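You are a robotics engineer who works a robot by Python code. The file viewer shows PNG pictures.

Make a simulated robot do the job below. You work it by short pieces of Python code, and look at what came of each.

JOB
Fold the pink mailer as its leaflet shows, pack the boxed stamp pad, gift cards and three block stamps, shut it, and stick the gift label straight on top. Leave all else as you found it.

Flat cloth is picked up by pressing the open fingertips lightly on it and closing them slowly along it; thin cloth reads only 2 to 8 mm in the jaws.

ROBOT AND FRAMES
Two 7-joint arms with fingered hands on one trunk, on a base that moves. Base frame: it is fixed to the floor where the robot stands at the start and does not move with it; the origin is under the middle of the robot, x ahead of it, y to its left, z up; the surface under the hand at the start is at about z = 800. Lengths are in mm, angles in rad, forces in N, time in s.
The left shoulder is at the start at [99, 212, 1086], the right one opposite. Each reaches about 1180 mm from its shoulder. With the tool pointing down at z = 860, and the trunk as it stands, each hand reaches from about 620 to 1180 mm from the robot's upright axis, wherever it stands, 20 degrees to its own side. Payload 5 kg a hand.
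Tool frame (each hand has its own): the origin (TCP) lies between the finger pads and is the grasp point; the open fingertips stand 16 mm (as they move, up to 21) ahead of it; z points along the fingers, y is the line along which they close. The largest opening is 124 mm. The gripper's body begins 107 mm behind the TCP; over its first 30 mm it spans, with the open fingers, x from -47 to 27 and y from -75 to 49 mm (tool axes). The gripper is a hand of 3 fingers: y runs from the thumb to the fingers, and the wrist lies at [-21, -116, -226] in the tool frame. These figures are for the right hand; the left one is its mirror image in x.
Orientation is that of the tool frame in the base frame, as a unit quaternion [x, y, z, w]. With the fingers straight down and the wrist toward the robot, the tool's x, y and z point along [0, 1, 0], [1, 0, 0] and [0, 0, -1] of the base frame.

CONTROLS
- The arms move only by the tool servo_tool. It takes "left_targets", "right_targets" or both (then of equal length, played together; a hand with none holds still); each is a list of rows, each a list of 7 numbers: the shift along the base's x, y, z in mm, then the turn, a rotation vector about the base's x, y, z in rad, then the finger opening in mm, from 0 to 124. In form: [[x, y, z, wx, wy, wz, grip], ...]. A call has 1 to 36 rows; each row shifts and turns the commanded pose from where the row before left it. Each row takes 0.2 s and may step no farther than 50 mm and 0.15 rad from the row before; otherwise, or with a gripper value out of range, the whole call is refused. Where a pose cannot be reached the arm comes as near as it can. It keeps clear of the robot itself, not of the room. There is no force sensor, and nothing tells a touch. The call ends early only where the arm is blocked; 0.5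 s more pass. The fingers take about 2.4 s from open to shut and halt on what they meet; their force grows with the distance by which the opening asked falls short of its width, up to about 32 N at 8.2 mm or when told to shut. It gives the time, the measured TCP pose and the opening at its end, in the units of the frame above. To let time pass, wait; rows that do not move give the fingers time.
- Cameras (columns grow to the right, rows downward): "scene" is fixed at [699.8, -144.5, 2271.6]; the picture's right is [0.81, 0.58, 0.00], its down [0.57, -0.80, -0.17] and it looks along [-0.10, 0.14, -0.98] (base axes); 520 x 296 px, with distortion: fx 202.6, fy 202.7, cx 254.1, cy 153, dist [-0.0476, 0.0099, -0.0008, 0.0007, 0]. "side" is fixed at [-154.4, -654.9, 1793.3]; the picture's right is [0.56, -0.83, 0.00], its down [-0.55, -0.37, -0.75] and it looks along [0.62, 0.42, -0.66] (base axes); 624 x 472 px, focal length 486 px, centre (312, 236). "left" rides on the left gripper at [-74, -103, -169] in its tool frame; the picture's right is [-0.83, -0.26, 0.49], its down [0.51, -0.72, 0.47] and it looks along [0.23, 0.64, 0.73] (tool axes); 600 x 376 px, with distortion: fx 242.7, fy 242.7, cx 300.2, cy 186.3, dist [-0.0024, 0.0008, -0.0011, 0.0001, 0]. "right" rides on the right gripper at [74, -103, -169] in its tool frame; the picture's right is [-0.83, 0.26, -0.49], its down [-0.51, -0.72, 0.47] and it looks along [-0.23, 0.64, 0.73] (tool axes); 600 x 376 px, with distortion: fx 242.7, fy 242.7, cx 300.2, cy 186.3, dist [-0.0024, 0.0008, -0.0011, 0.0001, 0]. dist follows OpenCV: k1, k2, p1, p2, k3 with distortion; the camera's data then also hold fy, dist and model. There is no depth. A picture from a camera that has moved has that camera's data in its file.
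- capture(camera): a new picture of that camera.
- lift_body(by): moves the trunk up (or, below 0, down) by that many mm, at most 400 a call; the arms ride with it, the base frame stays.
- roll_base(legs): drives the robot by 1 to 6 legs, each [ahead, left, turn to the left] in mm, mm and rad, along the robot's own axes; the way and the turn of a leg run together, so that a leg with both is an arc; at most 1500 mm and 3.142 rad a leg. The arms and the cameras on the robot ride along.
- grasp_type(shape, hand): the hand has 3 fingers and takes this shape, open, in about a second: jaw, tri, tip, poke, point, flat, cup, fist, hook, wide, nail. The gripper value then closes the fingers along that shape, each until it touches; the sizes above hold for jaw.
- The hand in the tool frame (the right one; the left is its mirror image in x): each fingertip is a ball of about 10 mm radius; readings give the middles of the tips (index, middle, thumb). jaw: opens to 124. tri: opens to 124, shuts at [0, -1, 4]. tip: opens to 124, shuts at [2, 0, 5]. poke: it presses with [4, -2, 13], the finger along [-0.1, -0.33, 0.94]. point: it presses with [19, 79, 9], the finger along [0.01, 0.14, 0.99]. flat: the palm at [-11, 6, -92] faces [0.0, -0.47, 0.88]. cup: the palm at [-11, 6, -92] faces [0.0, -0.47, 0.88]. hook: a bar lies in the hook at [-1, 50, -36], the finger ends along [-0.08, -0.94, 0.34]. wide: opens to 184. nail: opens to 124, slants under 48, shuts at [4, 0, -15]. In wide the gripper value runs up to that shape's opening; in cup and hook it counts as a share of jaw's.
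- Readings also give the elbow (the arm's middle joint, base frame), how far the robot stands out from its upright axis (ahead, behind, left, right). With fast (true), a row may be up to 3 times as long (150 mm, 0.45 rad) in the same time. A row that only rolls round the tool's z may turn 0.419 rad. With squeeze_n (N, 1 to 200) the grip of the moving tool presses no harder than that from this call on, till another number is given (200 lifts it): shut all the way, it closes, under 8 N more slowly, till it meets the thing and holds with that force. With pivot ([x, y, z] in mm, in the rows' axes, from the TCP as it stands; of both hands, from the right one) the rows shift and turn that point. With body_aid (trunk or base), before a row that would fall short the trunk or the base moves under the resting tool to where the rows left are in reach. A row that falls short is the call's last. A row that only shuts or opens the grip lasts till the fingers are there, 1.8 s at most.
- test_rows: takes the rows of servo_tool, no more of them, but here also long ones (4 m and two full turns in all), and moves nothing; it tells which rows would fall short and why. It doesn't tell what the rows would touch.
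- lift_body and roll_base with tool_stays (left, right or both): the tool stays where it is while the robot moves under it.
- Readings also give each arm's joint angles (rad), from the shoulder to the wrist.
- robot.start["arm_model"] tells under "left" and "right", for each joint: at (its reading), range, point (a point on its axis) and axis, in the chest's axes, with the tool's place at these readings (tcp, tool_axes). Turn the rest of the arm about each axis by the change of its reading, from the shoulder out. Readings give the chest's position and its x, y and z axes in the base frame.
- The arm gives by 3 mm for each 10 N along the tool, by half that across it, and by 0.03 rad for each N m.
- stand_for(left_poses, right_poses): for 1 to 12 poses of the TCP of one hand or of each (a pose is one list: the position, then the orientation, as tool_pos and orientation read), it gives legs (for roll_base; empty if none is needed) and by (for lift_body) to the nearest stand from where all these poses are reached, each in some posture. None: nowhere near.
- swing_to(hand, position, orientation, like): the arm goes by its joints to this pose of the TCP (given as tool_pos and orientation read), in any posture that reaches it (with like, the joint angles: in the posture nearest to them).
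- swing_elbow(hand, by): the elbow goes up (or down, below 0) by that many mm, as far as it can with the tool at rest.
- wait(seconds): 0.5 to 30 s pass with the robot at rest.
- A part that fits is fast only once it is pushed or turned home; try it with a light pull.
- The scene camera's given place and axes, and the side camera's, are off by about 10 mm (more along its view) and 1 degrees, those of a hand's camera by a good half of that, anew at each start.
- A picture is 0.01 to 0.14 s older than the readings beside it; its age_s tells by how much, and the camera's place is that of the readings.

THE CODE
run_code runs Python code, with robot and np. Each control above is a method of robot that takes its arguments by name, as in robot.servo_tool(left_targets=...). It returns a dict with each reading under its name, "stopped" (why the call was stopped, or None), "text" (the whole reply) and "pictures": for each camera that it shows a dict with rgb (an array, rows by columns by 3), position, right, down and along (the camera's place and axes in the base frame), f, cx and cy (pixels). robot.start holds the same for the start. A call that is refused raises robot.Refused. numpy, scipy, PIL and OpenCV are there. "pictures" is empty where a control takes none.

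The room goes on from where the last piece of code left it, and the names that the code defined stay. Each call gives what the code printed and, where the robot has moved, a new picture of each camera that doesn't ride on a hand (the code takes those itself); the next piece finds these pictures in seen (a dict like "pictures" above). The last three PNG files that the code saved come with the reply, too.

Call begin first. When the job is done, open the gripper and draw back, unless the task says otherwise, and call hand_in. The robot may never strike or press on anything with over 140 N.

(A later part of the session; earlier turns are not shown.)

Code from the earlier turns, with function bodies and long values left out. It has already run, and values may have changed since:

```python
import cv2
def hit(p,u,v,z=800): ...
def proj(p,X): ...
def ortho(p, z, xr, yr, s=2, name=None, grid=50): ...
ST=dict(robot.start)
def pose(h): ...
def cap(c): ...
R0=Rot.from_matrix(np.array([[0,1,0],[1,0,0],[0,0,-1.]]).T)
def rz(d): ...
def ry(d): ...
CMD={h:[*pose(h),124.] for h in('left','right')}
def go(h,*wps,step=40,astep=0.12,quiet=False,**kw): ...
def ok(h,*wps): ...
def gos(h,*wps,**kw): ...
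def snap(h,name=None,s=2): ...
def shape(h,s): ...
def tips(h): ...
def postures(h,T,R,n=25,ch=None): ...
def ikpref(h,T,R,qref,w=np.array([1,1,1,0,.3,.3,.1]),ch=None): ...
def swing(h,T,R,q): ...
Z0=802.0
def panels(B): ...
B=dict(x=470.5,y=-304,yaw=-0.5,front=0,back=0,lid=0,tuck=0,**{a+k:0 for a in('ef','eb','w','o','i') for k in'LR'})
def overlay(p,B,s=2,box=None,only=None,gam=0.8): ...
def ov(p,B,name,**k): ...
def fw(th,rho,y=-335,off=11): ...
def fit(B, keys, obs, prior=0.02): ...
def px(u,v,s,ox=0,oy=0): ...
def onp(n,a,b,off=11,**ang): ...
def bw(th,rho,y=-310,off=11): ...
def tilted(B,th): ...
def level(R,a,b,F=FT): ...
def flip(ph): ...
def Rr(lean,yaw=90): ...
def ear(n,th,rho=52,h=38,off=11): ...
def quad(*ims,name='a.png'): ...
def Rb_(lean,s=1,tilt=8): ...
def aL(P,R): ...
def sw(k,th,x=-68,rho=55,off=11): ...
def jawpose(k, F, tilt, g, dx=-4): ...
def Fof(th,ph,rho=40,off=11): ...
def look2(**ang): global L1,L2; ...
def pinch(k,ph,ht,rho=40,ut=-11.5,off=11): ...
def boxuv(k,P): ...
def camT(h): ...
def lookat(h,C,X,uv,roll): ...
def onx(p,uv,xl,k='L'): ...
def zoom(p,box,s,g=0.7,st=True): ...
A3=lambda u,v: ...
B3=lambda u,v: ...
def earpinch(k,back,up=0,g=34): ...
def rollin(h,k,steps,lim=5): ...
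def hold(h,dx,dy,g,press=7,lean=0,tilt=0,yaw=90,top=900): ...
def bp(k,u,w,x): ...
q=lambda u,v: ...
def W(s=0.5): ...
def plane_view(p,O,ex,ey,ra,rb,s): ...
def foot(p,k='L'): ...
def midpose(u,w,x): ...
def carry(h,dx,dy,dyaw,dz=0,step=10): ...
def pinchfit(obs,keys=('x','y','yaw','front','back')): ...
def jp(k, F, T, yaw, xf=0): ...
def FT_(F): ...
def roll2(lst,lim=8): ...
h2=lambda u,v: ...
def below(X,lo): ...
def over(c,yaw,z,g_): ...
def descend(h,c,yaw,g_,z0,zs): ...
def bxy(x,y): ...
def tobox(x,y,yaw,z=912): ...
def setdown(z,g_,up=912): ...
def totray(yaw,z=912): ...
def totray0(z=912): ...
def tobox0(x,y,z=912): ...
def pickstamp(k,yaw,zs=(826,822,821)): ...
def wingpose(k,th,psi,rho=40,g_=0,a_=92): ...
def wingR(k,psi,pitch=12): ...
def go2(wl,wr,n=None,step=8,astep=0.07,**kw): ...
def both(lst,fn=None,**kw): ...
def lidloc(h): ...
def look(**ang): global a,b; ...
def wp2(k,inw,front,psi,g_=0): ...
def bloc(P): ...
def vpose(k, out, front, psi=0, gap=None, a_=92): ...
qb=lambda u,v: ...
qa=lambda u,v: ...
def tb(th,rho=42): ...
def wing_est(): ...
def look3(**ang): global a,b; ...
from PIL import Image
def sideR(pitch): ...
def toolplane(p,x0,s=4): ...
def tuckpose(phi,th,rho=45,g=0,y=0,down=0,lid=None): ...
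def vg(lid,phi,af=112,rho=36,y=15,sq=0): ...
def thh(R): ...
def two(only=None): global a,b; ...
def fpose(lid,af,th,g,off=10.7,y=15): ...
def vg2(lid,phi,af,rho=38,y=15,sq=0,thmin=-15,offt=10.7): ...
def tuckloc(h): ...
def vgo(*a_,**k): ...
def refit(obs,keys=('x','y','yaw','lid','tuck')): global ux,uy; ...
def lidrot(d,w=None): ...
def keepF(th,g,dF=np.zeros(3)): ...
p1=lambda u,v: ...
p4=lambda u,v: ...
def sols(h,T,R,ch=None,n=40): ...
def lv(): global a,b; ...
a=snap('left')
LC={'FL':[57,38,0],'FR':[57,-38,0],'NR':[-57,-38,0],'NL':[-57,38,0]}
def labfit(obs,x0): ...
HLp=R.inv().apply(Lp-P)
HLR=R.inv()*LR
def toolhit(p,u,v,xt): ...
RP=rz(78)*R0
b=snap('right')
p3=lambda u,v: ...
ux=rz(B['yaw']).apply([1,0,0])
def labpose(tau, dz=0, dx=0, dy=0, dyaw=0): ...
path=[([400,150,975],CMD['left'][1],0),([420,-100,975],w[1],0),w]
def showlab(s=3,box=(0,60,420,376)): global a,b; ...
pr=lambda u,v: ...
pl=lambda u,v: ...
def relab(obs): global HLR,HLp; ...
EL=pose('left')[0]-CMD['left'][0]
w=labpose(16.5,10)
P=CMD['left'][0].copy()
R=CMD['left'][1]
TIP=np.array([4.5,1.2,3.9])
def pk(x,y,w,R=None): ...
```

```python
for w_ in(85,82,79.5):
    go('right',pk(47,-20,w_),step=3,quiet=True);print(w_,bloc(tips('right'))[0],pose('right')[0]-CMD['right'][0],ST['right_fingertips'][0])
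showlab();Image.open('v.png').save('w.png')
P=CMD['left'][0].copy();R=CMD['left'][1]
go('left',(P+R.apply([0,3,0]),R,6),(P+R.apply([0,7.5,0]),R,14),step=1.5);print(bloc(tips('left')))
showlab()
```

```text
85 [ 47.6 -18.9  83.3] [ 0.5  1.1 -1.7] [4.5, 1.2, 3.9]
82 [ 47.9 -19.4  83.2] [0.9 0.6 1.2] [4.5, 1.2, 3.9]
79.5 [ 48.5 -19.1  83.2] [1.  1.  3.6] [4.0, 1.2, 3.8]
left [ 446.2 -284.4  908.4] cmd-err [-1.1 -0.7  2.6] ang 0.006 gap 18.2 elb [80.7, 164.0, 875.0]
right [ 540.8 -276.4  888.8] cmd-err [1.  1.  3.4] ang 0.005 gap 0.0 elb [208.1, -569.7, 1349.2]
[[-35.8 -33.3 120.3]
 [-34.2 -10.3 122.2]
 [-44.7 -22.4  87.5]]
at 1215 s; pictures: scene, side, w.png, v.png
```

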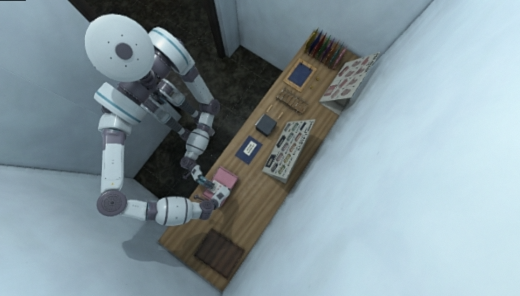

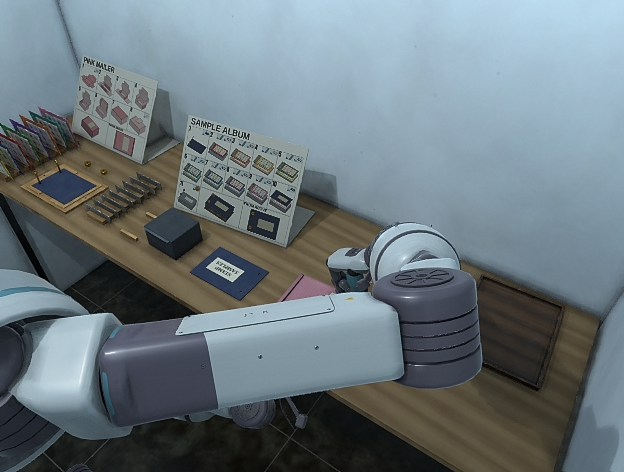

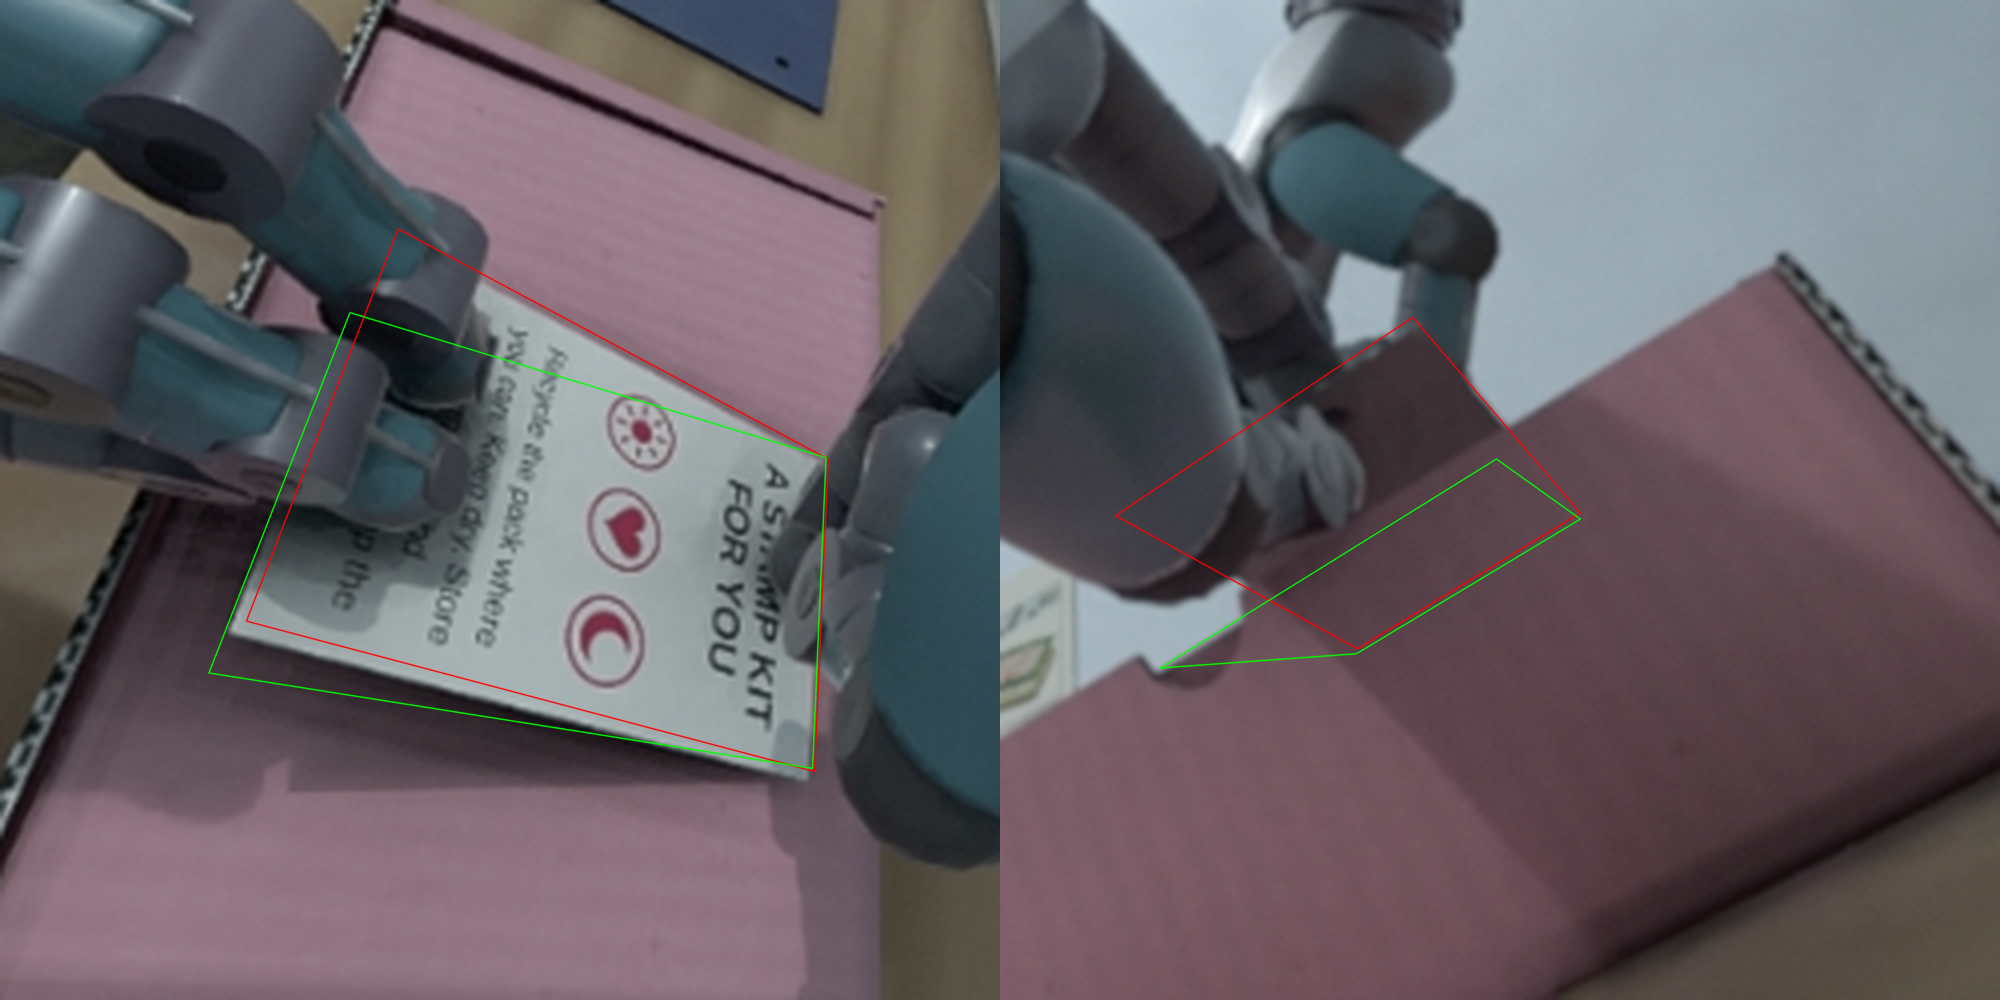

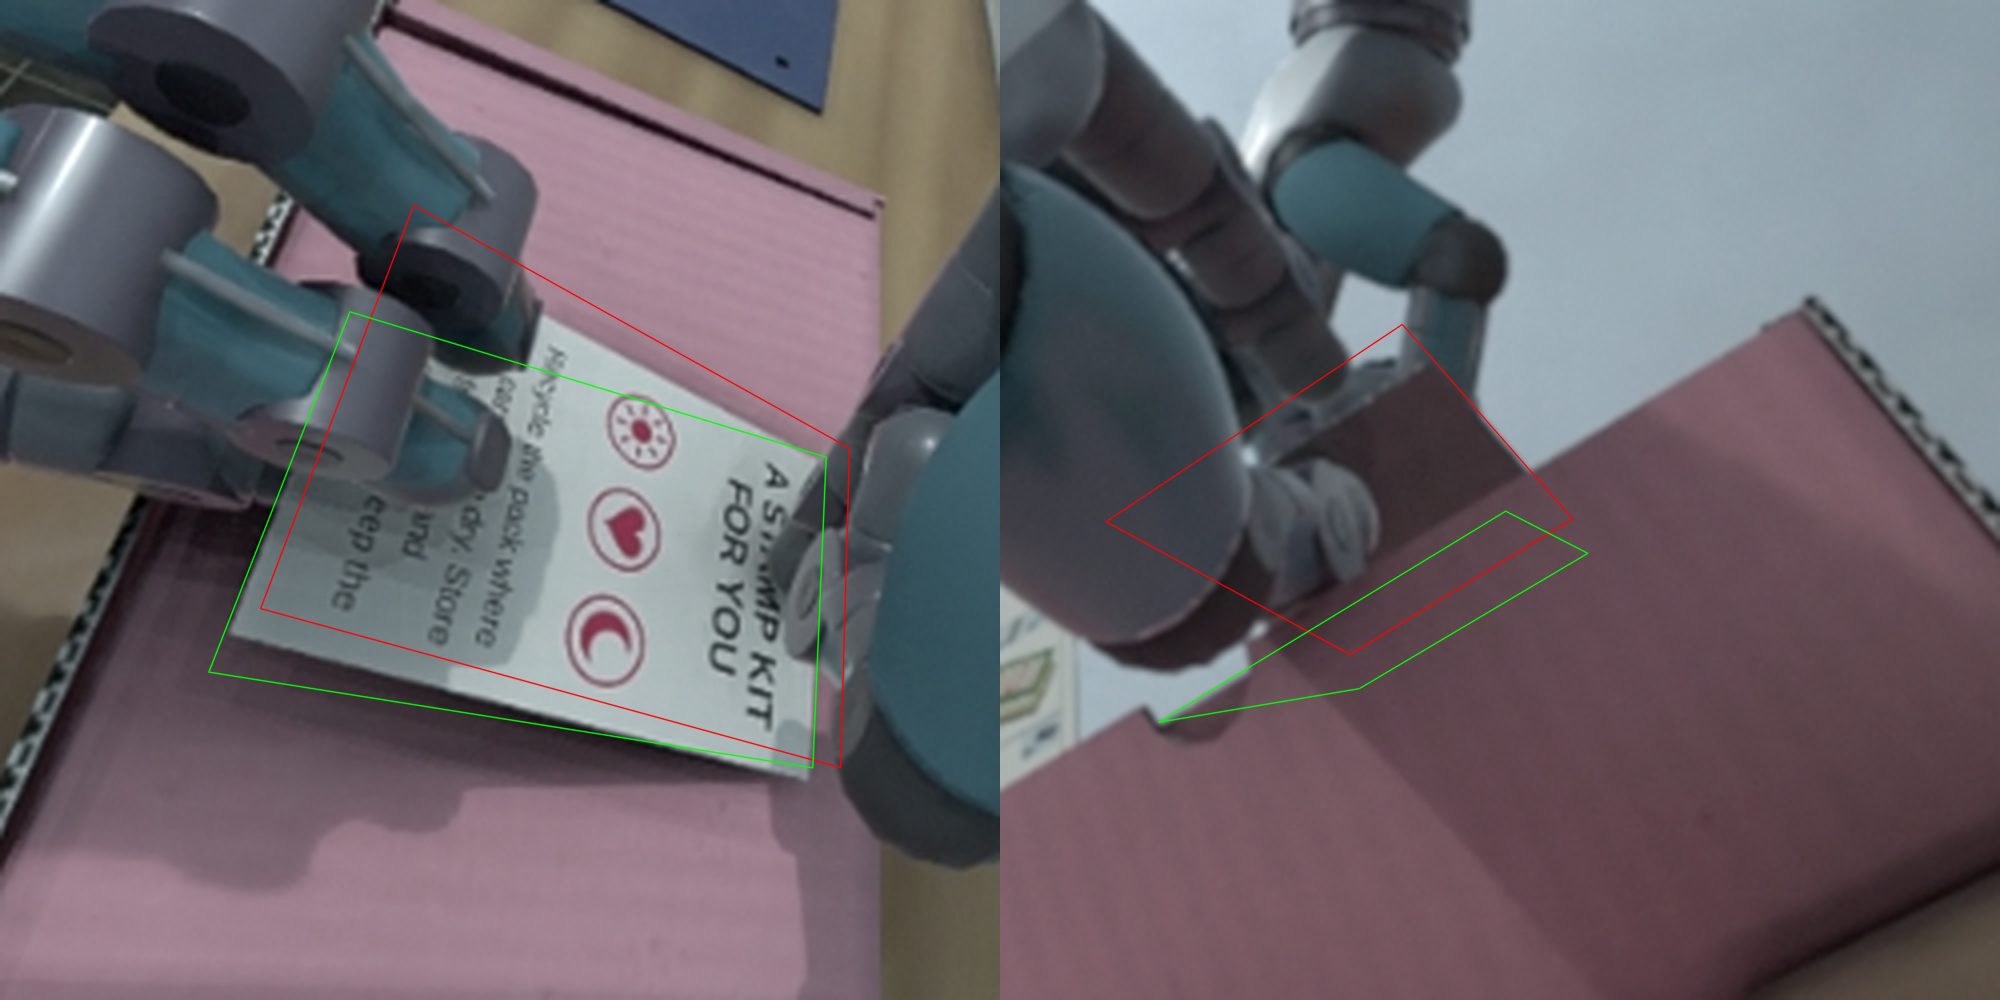

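```python
P=CMD['left'][0].copy();R=CMD['left'][1]
go('left',(P-26*ux+[0,0,-1],R,16),step=2);go('left',(P-60*ux+[0,0,15],R,16),step=10)
print(bloc(tips('right'))[0])
showlab()
```

```text
left [ 419.3 -286.8  905.8] cmd-err [-2.  -1.6  1. ] ang 0.004 gap 16.8 elb [68.2, 166.1, 867.3]
right [ 541.9 -275.9  885.8] cmd-err [2.1 1.5 0.4] ang 0.003 gap 0.0 elb [205.2, -570.0, 1346.6]
left [ 386.8 -288.4  921.3] cmd-err [-0.6 -1.3  0.5] ang 0.005 gap 16.8 elb [47.7, 167.5, 858.1]
right [ 541.  -276.   885.2] cmd-err [ 1.2  1.4 -0.2] ang 0.003 gap 0.0 elb [205.2, -570.0, 1346.6]
[ 47.3 -19.1  79.1]
at 1219 s; pictures: scene, side, v.png
```

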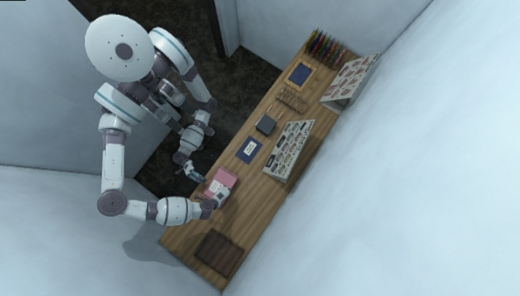

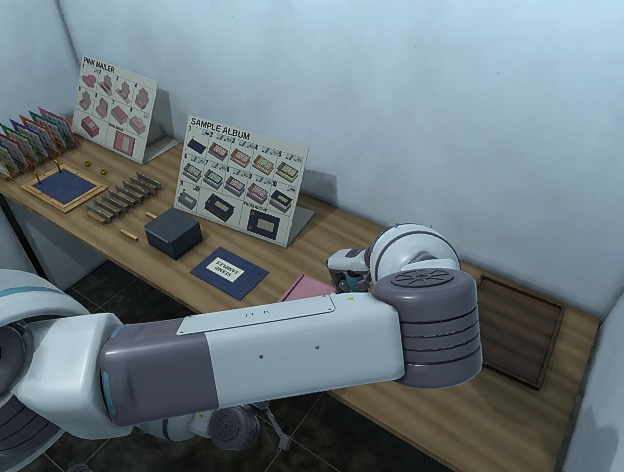

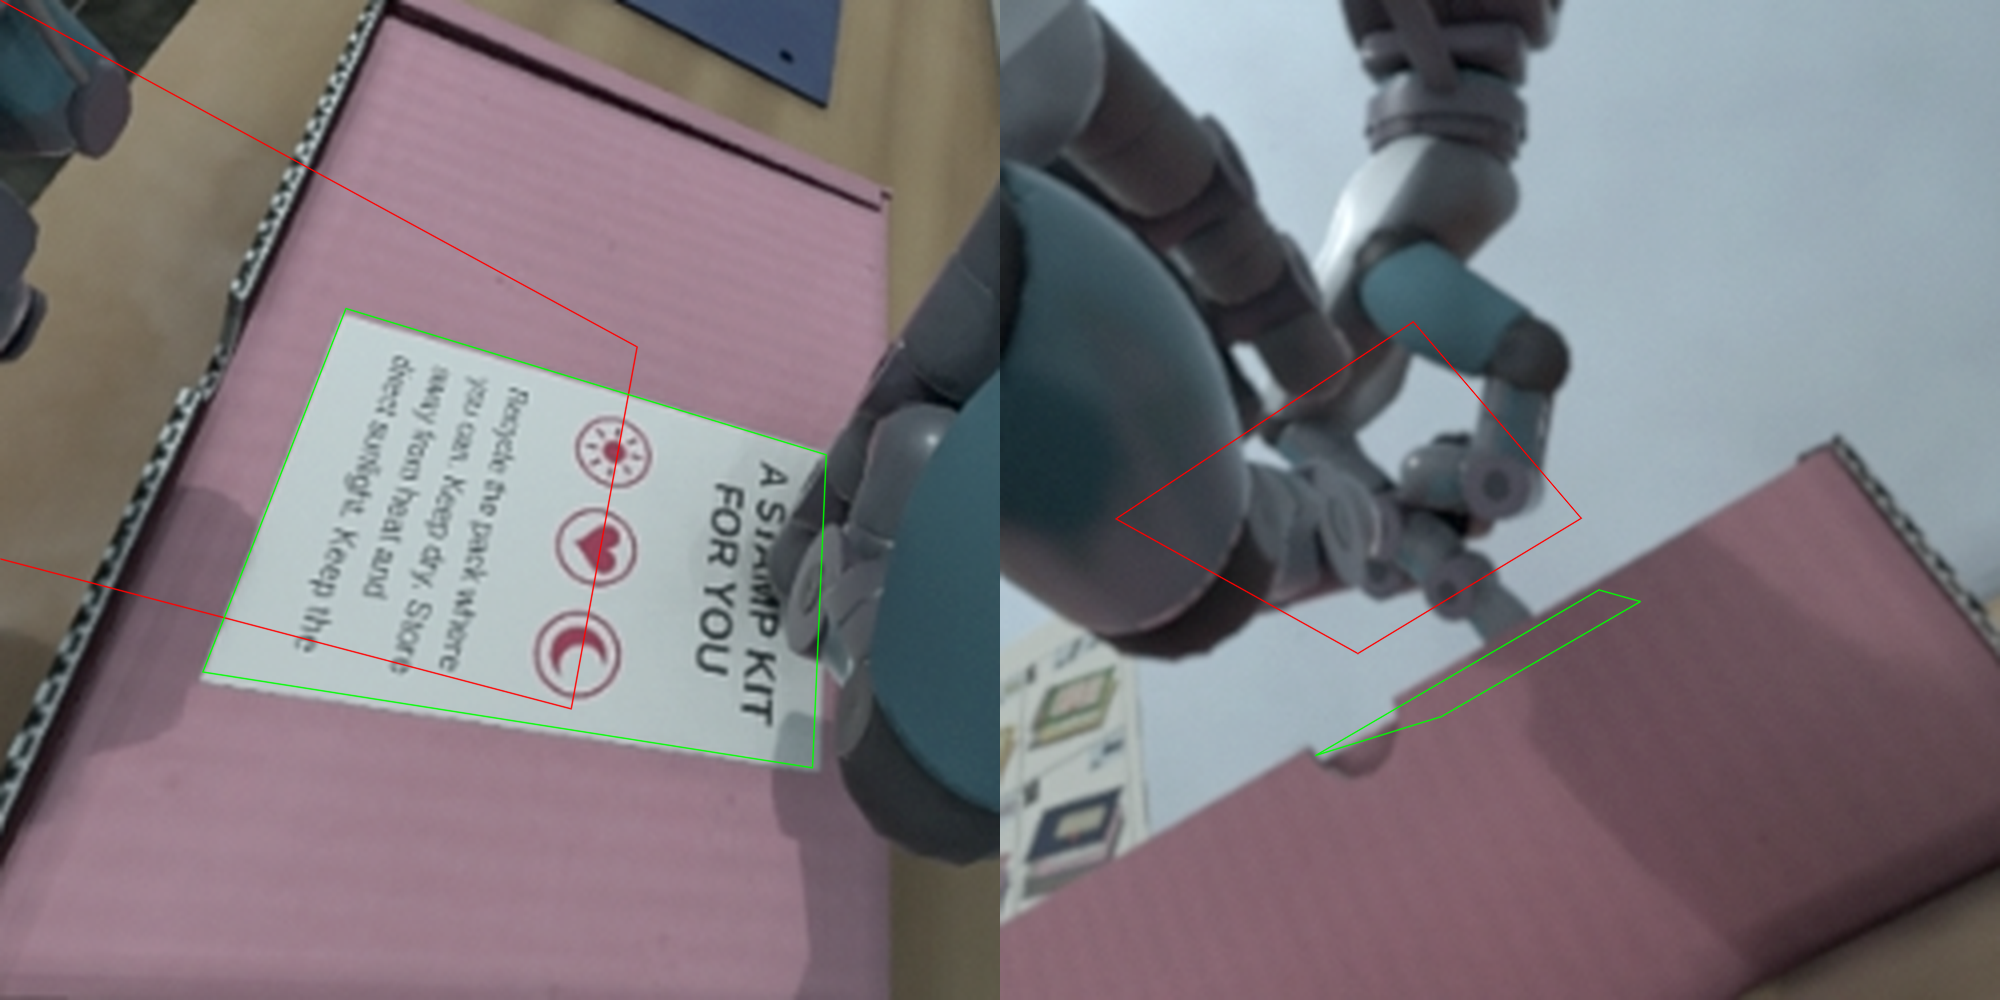

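```python
go('right',pk(47,-20,74.5),step=2,quiet=True);W(1.0);print('far',bloc(tips('right'))[0],pose('right')[0]-CMD['right'][0])
go('right',pk(47,-20,92),step=6,quiet=True)
gos('left',([390,-200,990],CMD['left'][1],30),([420,-40,1010],rz(-35)*ry(-35)*R0,40),step=30)
for x,y in((0,-20),(44,6),(0,6),(-44,6),(-44,-20),(-44,-46),(0,-46),(44,-46),(0,-20)):
    wc=79-(47-x)*0.03
    go('right',pk(x,y,wc+12),step=20,quiet=True);go('right',pk(x,y,wc+1),pk(x,y,wc-4.8),step=3,quiet=True);W(0.8)
    print((x,y),bloc(tips('right'))[0],round((pose('right')[0]-CMD['right'][0])[2],1))
    go('right',pk(x,y,wc+12),step=8,quiet=True)
go('right',([535,-330,960],RP,0),step=20)
b=snap('right');Image.fromarray(overlay(b,None,4,box=(90,90,340,340))).save('v.png')
```

```text
far [ 47.9 -18.6  77.8] [1.7 2.7 3.6]
left [ 418.5  -40.7 1010.8] cmd-err [-1.5 -0.7  0.8] ang 0.008 gap 40.4 elb [128.8, 518.7, 1029.9]
right [ 542.  -275.2  897.1] cmd-err [ 2.2  2.2 -0.8] ang 0.003 gap 0.0 elb [205.9, -570.1, 1354.5]
(0, -20) [  2.3 -18.1  76.5] 5.2
(44, 6) [44.3  7.2 78.5] 4.1
(0, 6) [ 0.9  8.3 77.7] 5.0
(-44, 6) [-42.8   8.6  74.9] 3.7
(-44, -20) [-41.5 -16.9  76.4] 4.8
(-44, -46) [-41.4 -44.3  75.8] 4.9
(0, -46) [  1.5 -44.4  77.5] 4.6
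(44, -46) [ 44.8 -44.4  78.4] 4.7
(0, -20) [  3.7 -17.9  79.4] 5.3
left [ 420.2  -40.1 1010.3] cmd-err [ 0.2 -0.1  0.3] ang 0.005 gap 40.4 elb [132.3, 520.4, 1025.0]
right [ 537.  -328.   961.8] cmd-err [2.  2.  1.8] ang 0.003 gap 0.0 elb [166.3, -599.5, 1378.5]
at 1267 s; pictures: scene, side, v.png
```

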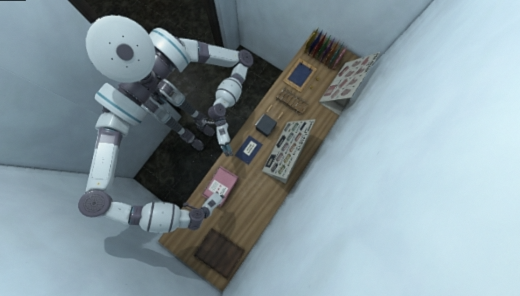

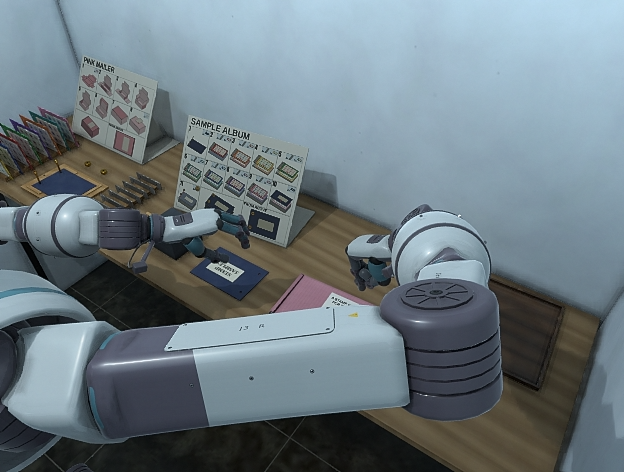

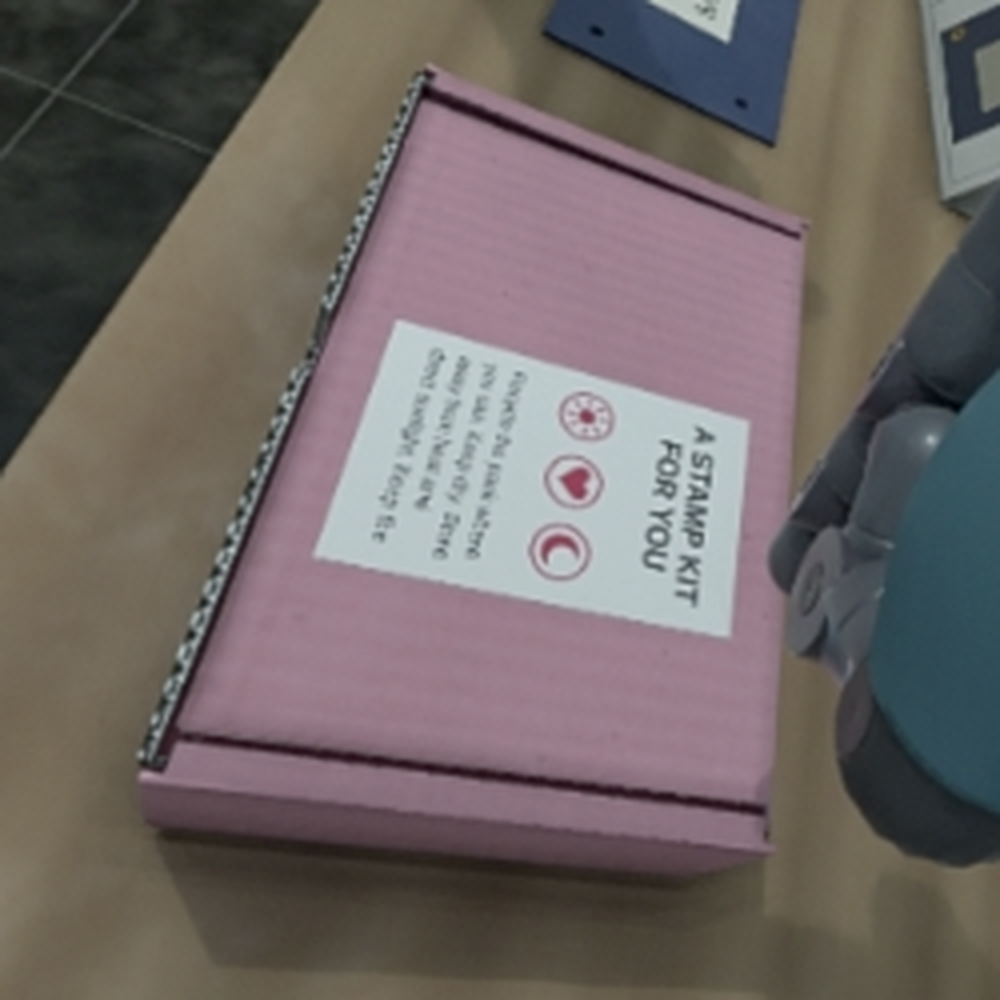

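```python
def rel(b,boxuv_,labuv,pf):
    K=np.array([hit(b,*pf(*uv),871) for uv in boxuv_]);cen=K.mean(0);e1=(K[0]-K[1]+K[3]-K[2])/2;e2=(K[3]-K[0]+K[2]-K[1])/2
    yb=(np.degrees(np.arctan2(-e1[0],e1[1]))*2+np.degrees(np.arctan2(e2[1],e2[0])))/3
    L=np.array([hit(b,*pf(*uv),z) for uv,z in zip(labuv,(868.3,868.3,871,871))]);l1=(L[0]-L[1]+L[3]-L[2])/2;l2=(L[3]-L[0]+L[2]-L[1])/2
    yl=(np.degrees(np.arctan2(-l1[0],l1[1]))+np.degrees(np.arctan2(l2[1],l2[0]))*2)/3
    print('box',cen,round(yb,2),'label offset',rz(-yb).apply(L.mean(0)-cen),'angle',round(yl-yb,2))
rel(b,((427,65),(137,781),(774,853),(810,222)),((396,320),(313,557),(729,637),(749,422)),pr)
b_before=b
Rt=rz(78)*ry(-45)*R0
gos('right',pk(0,-20,100,Rt),step=20,quiet=True)
for w_ in(84,80,78,76.5):
    go('right',pk(0,-20,w_,Rt),step=4,quiet=True);print(w_,bloc(tips('right'))[0],pose('right')[0]-CMD['right'][0])
```

```text
box [ 489.5 -256.4  871. ] 3.47 label offset [ -0.6 -22.5  -1.4] angle 0.17
right hand would fall short: row 2 (row 2: joint 1, 5 at its end (1 is at the shoulder); short by 44.0 mm and 0.401 rad; another posture of the arm reaches the last pose; with body_aid the robot looks for a place from which the rows are in reach)
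right fingertips at the last pose, as now bent (base frame): [[490.0, -276.0, 902.0], [498.0, -326.0, 941.0], [477.0, -317.0, 936.0]]
Traceback (most recent call last):
  File "code236", line 10, in <module>
    gos('right',pk(0,-20,100,Rt),step=20,quiet=True)
    ~~~^^^^^^^^^^^^^^^^^^^^^^^^^^^^^^^^^^^^^^^^^^^^^
  File "code8", line 9, in gos
    if not ok(h,*wps): raise RuntimeError('unreachable')
                       ^^^^^^^^^^^^^^^^^^^^^^^^^^^^^^^^^
RuntimeError: unreachable
at 1267 s; pictures: scene, side
```

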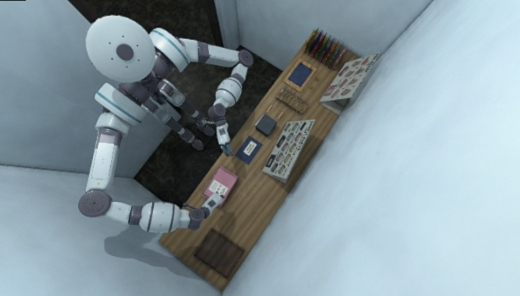

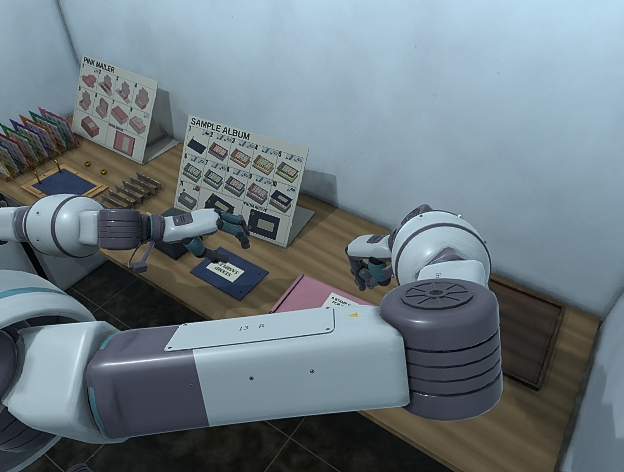

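```python
for hd in(50,35,20):
    Rt=rz(hd)*ry(-42)*R0
    if ok('right',pk(0,-20,130,Rt),pk(0,-20,100,Rt),pk(0,-20,76,Rt)): break
print(hd)
go('right',pk(0,-20,130,Rt),pk(0,-20,95,Rt),step=20);print(ST['stands out'])
for w_ in(84,80,78,76.5):
    go('right',pk(0,-20,w_,Rt),step=4,quiet=True);print(w_,bloc(tips('right'))[0],pose('right')[0]-CMD['right'][0])
```

```text
right hand would fall short: row 2, 3, 4, 5 (row 2: joint 1, 5 at its end (1 is at the shoulder); short by 5.0 mm and 0.07 rad; another posture of the arm reaches the last pose; with body_aid the robot looks for a place from which the rows are in reach)
right fingertips at the last pose, as now bent (base frame): [[491.0, -276.0, 878.0], [475.0, -322.0, 919.0], [461.0, -304.0, 914.0]]
right hand would fall short: row 2, 3, 4, 5 (row 2: joint 1, 5 at its end (1 is at the shoulder); short by 4.0 mm and 0.052 rad; another posture of the arm reaches the last pose; with body_aid the robot looks for a place from which the rows are in reach)
right fingertips at the last pose, as now bent (base frame): [[491.0, -276.0, 878.0], [464.0, -317.0, 919.0], [455.0, -296.0, 914.0]]
20
left [ 419.6  -41.9 1010.4] cmd-err [-0.4 -1.9  0.4] ang 0.005 gap 40.4 elb [128.0, 516.0, 1027.6]
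right [ 488.  -282.1  899.3] cmd-err [1.  1.4 0.2] ang 0.002 gap 0.0 elb [107.6, -640.9, 1307.0]
[680.0, 260.0, 609.0, 735.0]
84 [  2.5 -18.   83.1] [ 1.5  1.4 -1.7]
80 [  2.6 -19.9  78.9] [ 1.7 -0.5 -1.9]
78 [  2.  -18.7  77. ] [ 1.1  0.7 -1.8]
76.5 [  2.7 -18.8  76. ] [ 1.8  0.6 -1.3]
at 1274 s; pictures: scene, side
```

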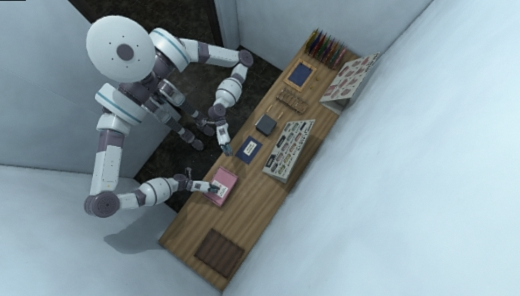

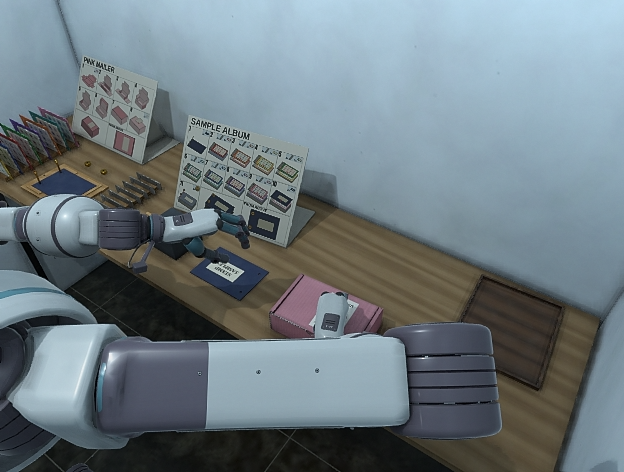

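```python
go('right',pk(0,-20,74.8,Rt),step=2,quiet=True);print(bloc(tips('right'))[0],pose('right')[0]-CMD['right'][0])
a0=snap('left')
go('right',pk(0,-13,74.8,Rt),step=1.5,quiet=True);print(bloc(tips('right'))[0],pose('right')[0]-CMD['right'][0])
a1=snap('left')
go('right',pk(0,-13,100,Rt),step=8,quiet=True)
go('right',pk(0,-30,140,Rt),([535,-330,960],RP,0),step=20,quiet=True)
b=snap('right')
Image.fromarray(np.hstack([ortho(p,869.5,(390,590),(-400,-120),3,None,20) for p in(a0,a1)])).save('w.png')
Image.fromarray(np.hstack([ortho(p,869.5,(390,590),(-400,-120),3,None,20) for p in(b_before,b)])).save('x.png')
Image.fromarray(overlay(b,None,4,box=(90,90,340,340))).save('v.png')
```

```text
[  2.6 -19.8  75.2] [ 1.5  0.5 -0.7]
[  2.3 -14.   75. ] [ 1.3 -0.7 -0.9]
at 1281 s; pictures: scene, side, w.png, x.png, v.png
```

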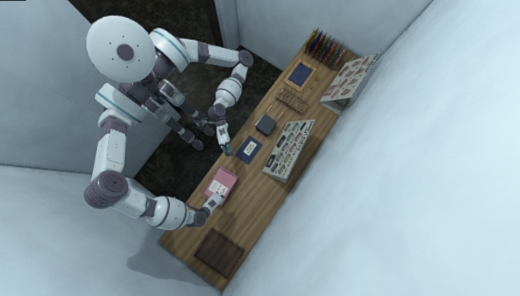

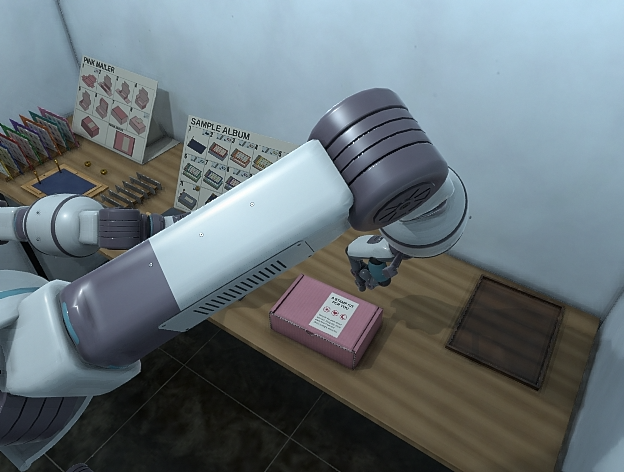

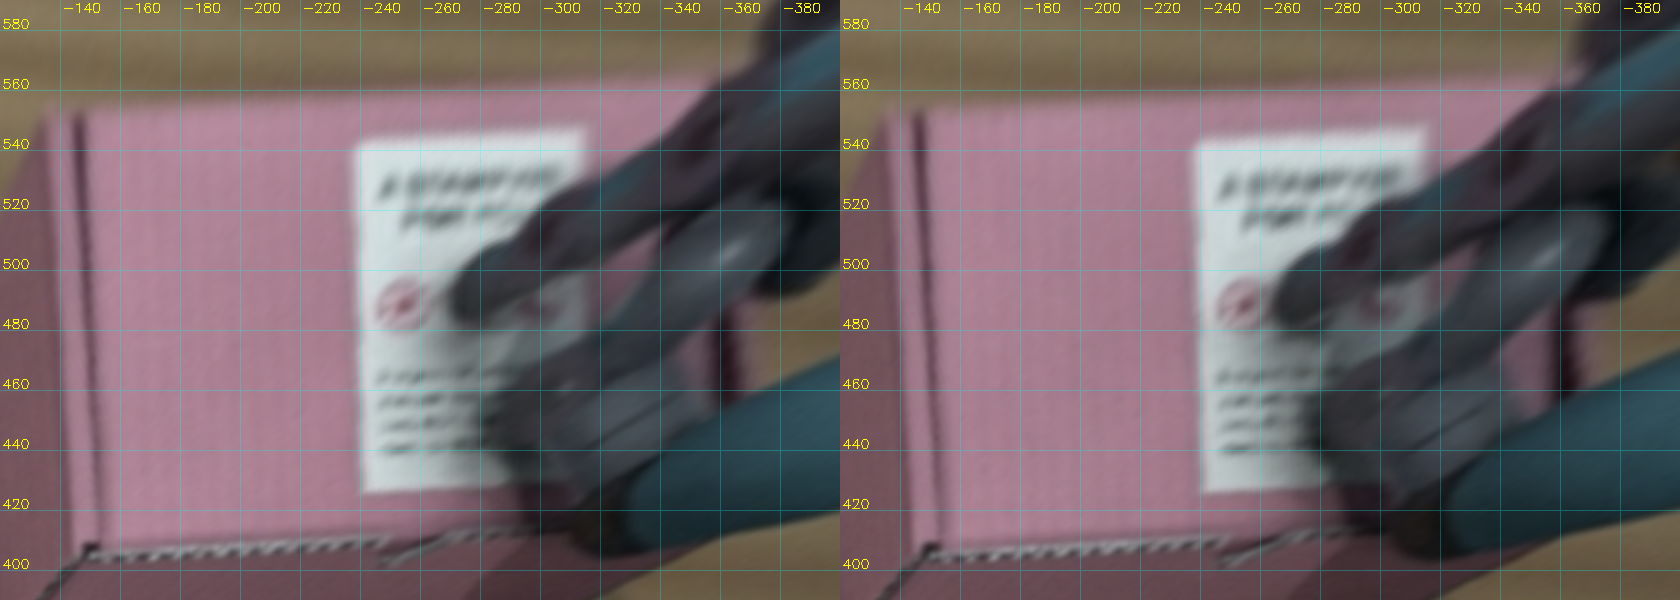

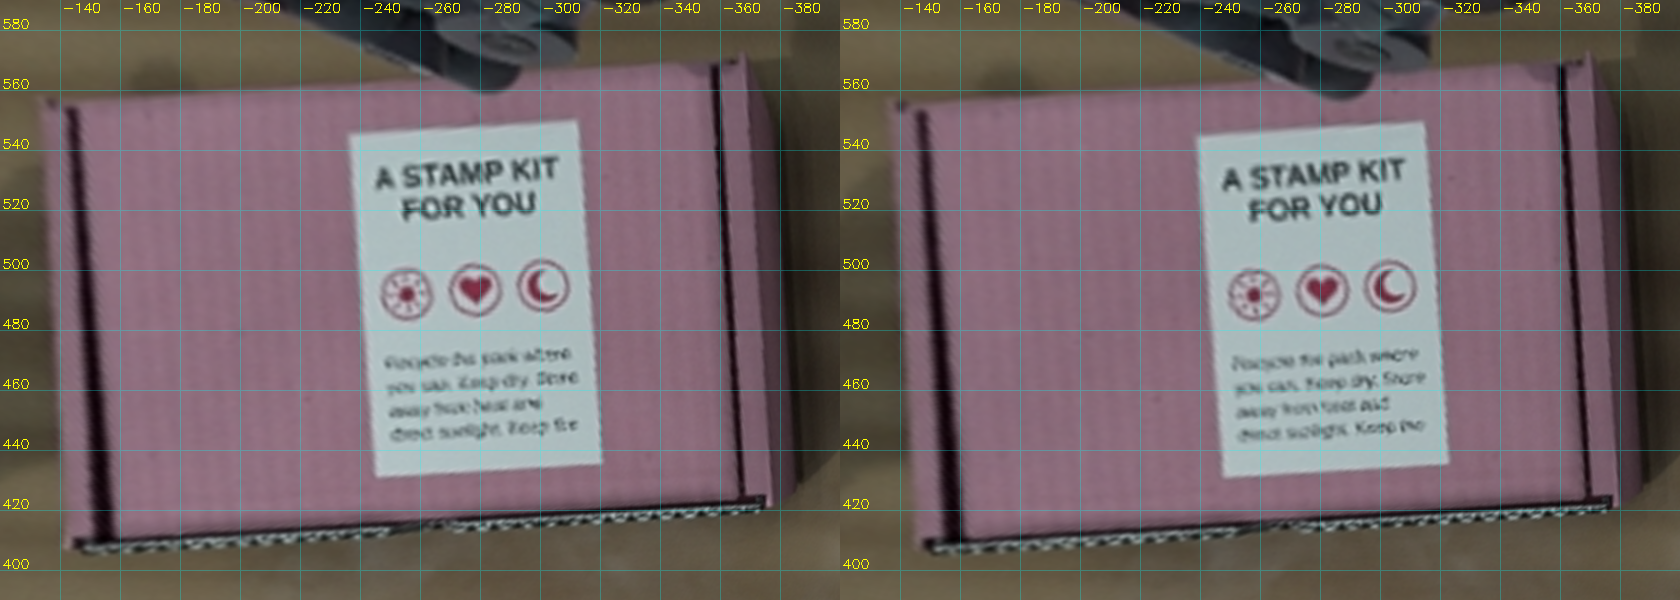

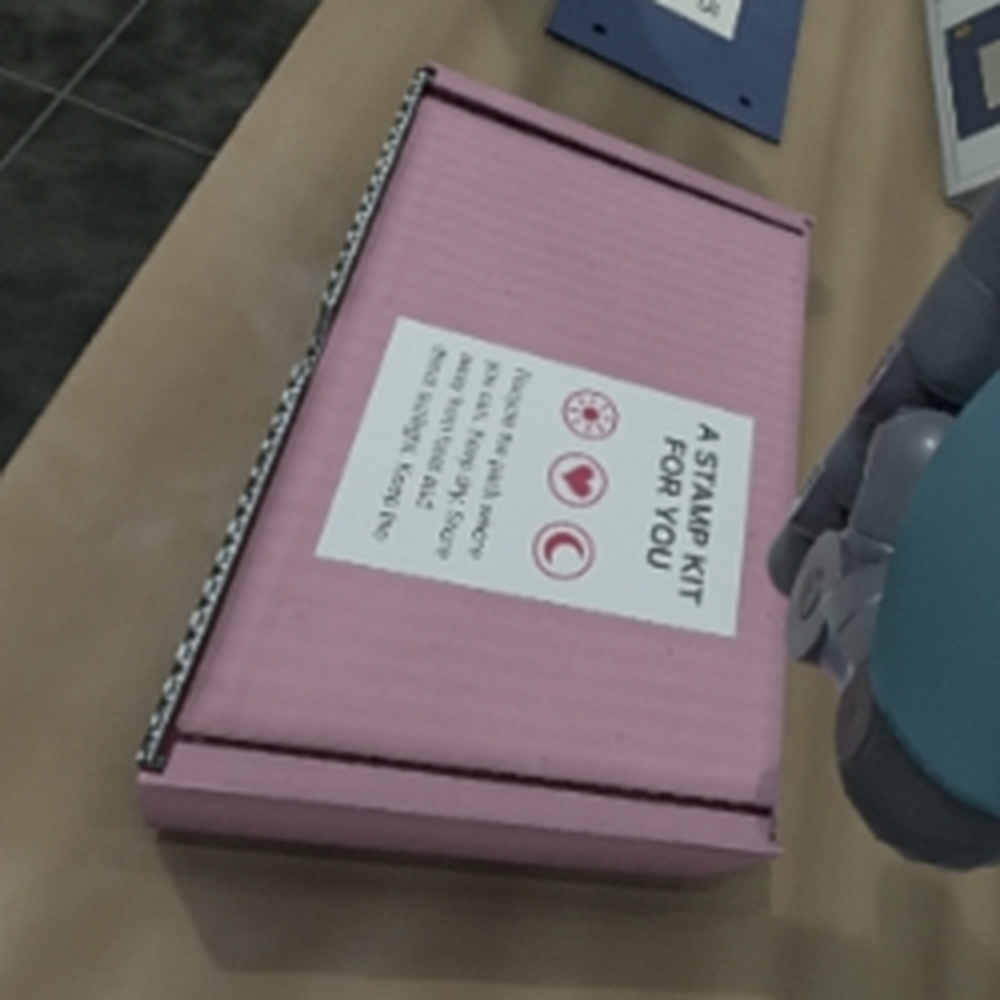

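```python
print(ST['right_joint angles'],ST['right_elbow'] if 'right_elbow' in ST else '',ST['stands out'])
gos('right',pk(0,-20,130,Rt),pk(0,-20,90,Rt),step=20)
for w_ in(80,76,73,71.5):
    go('right',pk(0,-20,w_,Rt),step=3,quiet=True);print(w_,bloc(tips('right'))[0],pose('right')[0]-CMD['right'][0],ST['right_fingertips'][0])
a0=snap('left')
go('right',pk(0,-27,71.5,Rt),step=1.5,quiet=True);print(bloc(tips('right'))[0],pose('right')[0]-CMD['right'][0])
a1=snap('left')
go('right',pk(0,-26,100,Rt),step=8,quiet=True)
a2=snap('left')
Image.fromarray(np.vstack([ortho(p,869.5,(390,590),(-400,-120),3,None,20) for p in(a0,a1,a2)])).save('w.png')
```

```text
[-0.586, 2.564, 0.103, 1.592, 0.344, 0.712, 1.103] [240.8, -471.7, 1509.6] [764.0, 260.0, 609.0, 572.0]
left [ 419.1  -40.7 1011.4] cmd-err [-0.9 -0.7  1.4] ang 0.005 gap 40.4 elb [130.4, 518.1, 1028.0]
right [ 487.  -284.   892.5] cmd-err [ 0.  -0.5 -1.6] ang 0.003 gap 0.0 elb [115.2, -636.5, 1311.0]
80 [ -0.3 -18.4  76.8] [ 0.  -0.1 -2.5] [6.2, 0.9, 4.6]
76 [ -1.1 -18.3  74.2] [-0.8 -0.  -1.1] [6.2, 0.9, 4.6]
73 [  1.8 -20.   73.7] [-1.   0.3 -0.4] [3.4, 3.8, 4.8]
71.5 [  1.8 -18.7  75.2] [-0.1  1.5  1.8] [3.8, 3.7, 3.7]
[  0.3 -24.3  74.8] [-0.6  2.3  2.9]
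at 1291 s; pictures: scene, side, w.png
```

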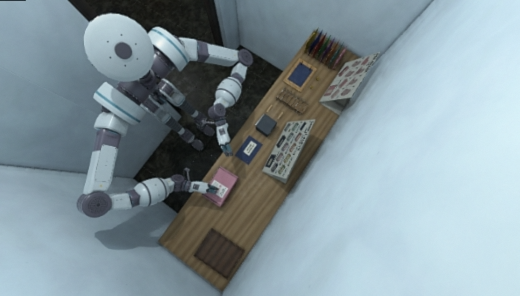

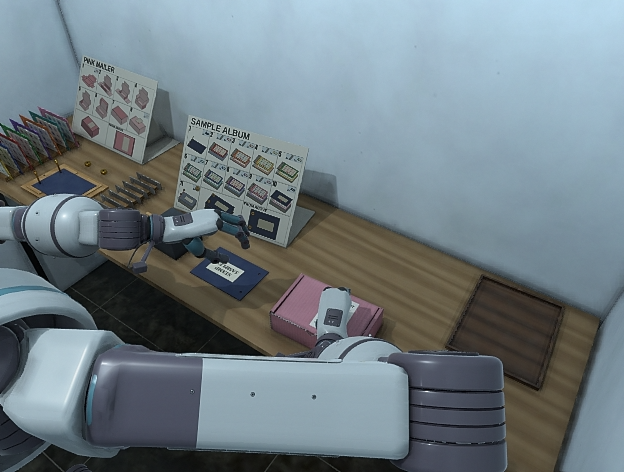

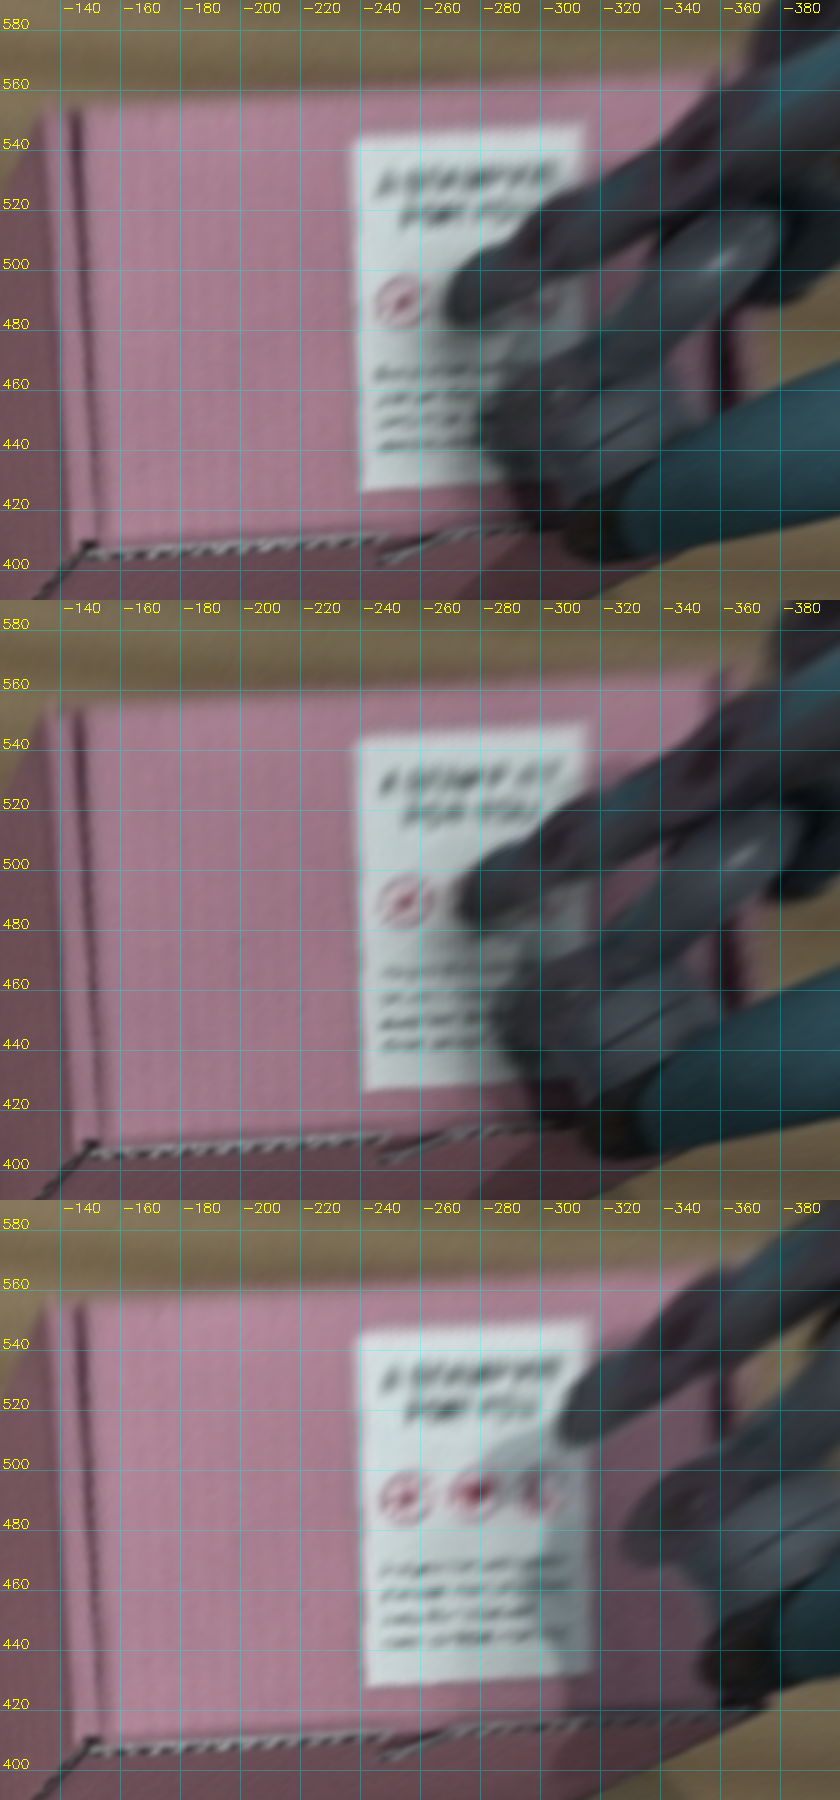

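```python
gos('right',pk(0,-30,150,Rt),([440,-420,1030],rz(35)*ry(-20)*R0,0),step=25)
shape('right','jaw')
gos('left',([420,-60,1010],rz(-55)*ry(-10)*R0,110),step=25,squeeze_n=200)
W(10)
a=snap('left');b=snap('right')
Image.fromarray(np.hstack([overlay(a,None,4,box=(280,70,500,290)),overlay(b,None,4,box=(100,100,320,320))])).save('v.png')
gos('left',([380,100,1100],rz(-20)*ry(-10)*R0,124),step=35)
gos('right',([400,-470,1100],rz(35)*ry(-15)*R0,124),step=35)
s_=cap('side');sc=cap('scene');s0=robot.start['pictures']['side'];sc0=robot.start['pictures']['scene']
Image.fromarray(np.vstack([overlay(p,None,3,box=(0,40,420,320),gam=0.9) for p in(s0,s_)])).save('w.png')
Image.fromarray(np.hstack([overlay(p,None,4,box=(170,20,390,296),gam=0.9) for p in(sc0,sc)])).save('x.png')
print(ST['stands out'])
```

```text
left [ 418.7  -41.5 1010.5] cmd-err [-1.3 -1.5  0.5] ang 0.002 gap 40.4 elb [127.7, 522.6, 1032.5]
right [ 440.4 -420.  1027.2] cmd-err [ 0.4 -0.  -2.8] ang 0.003 gap 0.0 elb [-72.7, -685.8, 1390.3]
jaw [[7.8, 67.1, 5.2], [-16.4, 67.7, 5.9], [-0.1, -68.5, 3.5]] 116.5 None
left [ 420.   -61.9 1010.8] cmd-err [ 0.  -1.9  0.8] ang 0.006 gap 79.5 elb [231.3, 496.9, 1142.4]
right [ 440.2 -419.6 1027.2] cmd-err [ 0.2  0.4 -2.8] ang 0.003 gap 118.0 elb [-75.5, -681.9, 1390.1]
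left [ 378.7  100.  1100.5] cmd-err [-1.3 -0.   0.5] ang 0.004 gap 120.0 elb [155.8, 594.3, 1195.5]
right [ 440.  -418.4 1025.9] cmd-err [ 0.   1.6 -4.1] ang 0.003 gap 118.0 elb [-75.9, -685.1, 1389.4]
left [ 379.6  101.1 1099.6] cmd-err [-0.4  1.1 -0.4] ang 0.001 gap 120.0 elb [156.7, 593.3, 1196.0]
right [ 401.5 -468.7 1096. ] cmd-err [ 1.5  1.3 -4. ] ang 0.004 gap 118.0 elb [-126.1, -666.6, 1461.2]
[650.0, 260.0, 681.0, 751.0]
at 1310 s; pictures: scene, side, v.png, w.png, x.png
```

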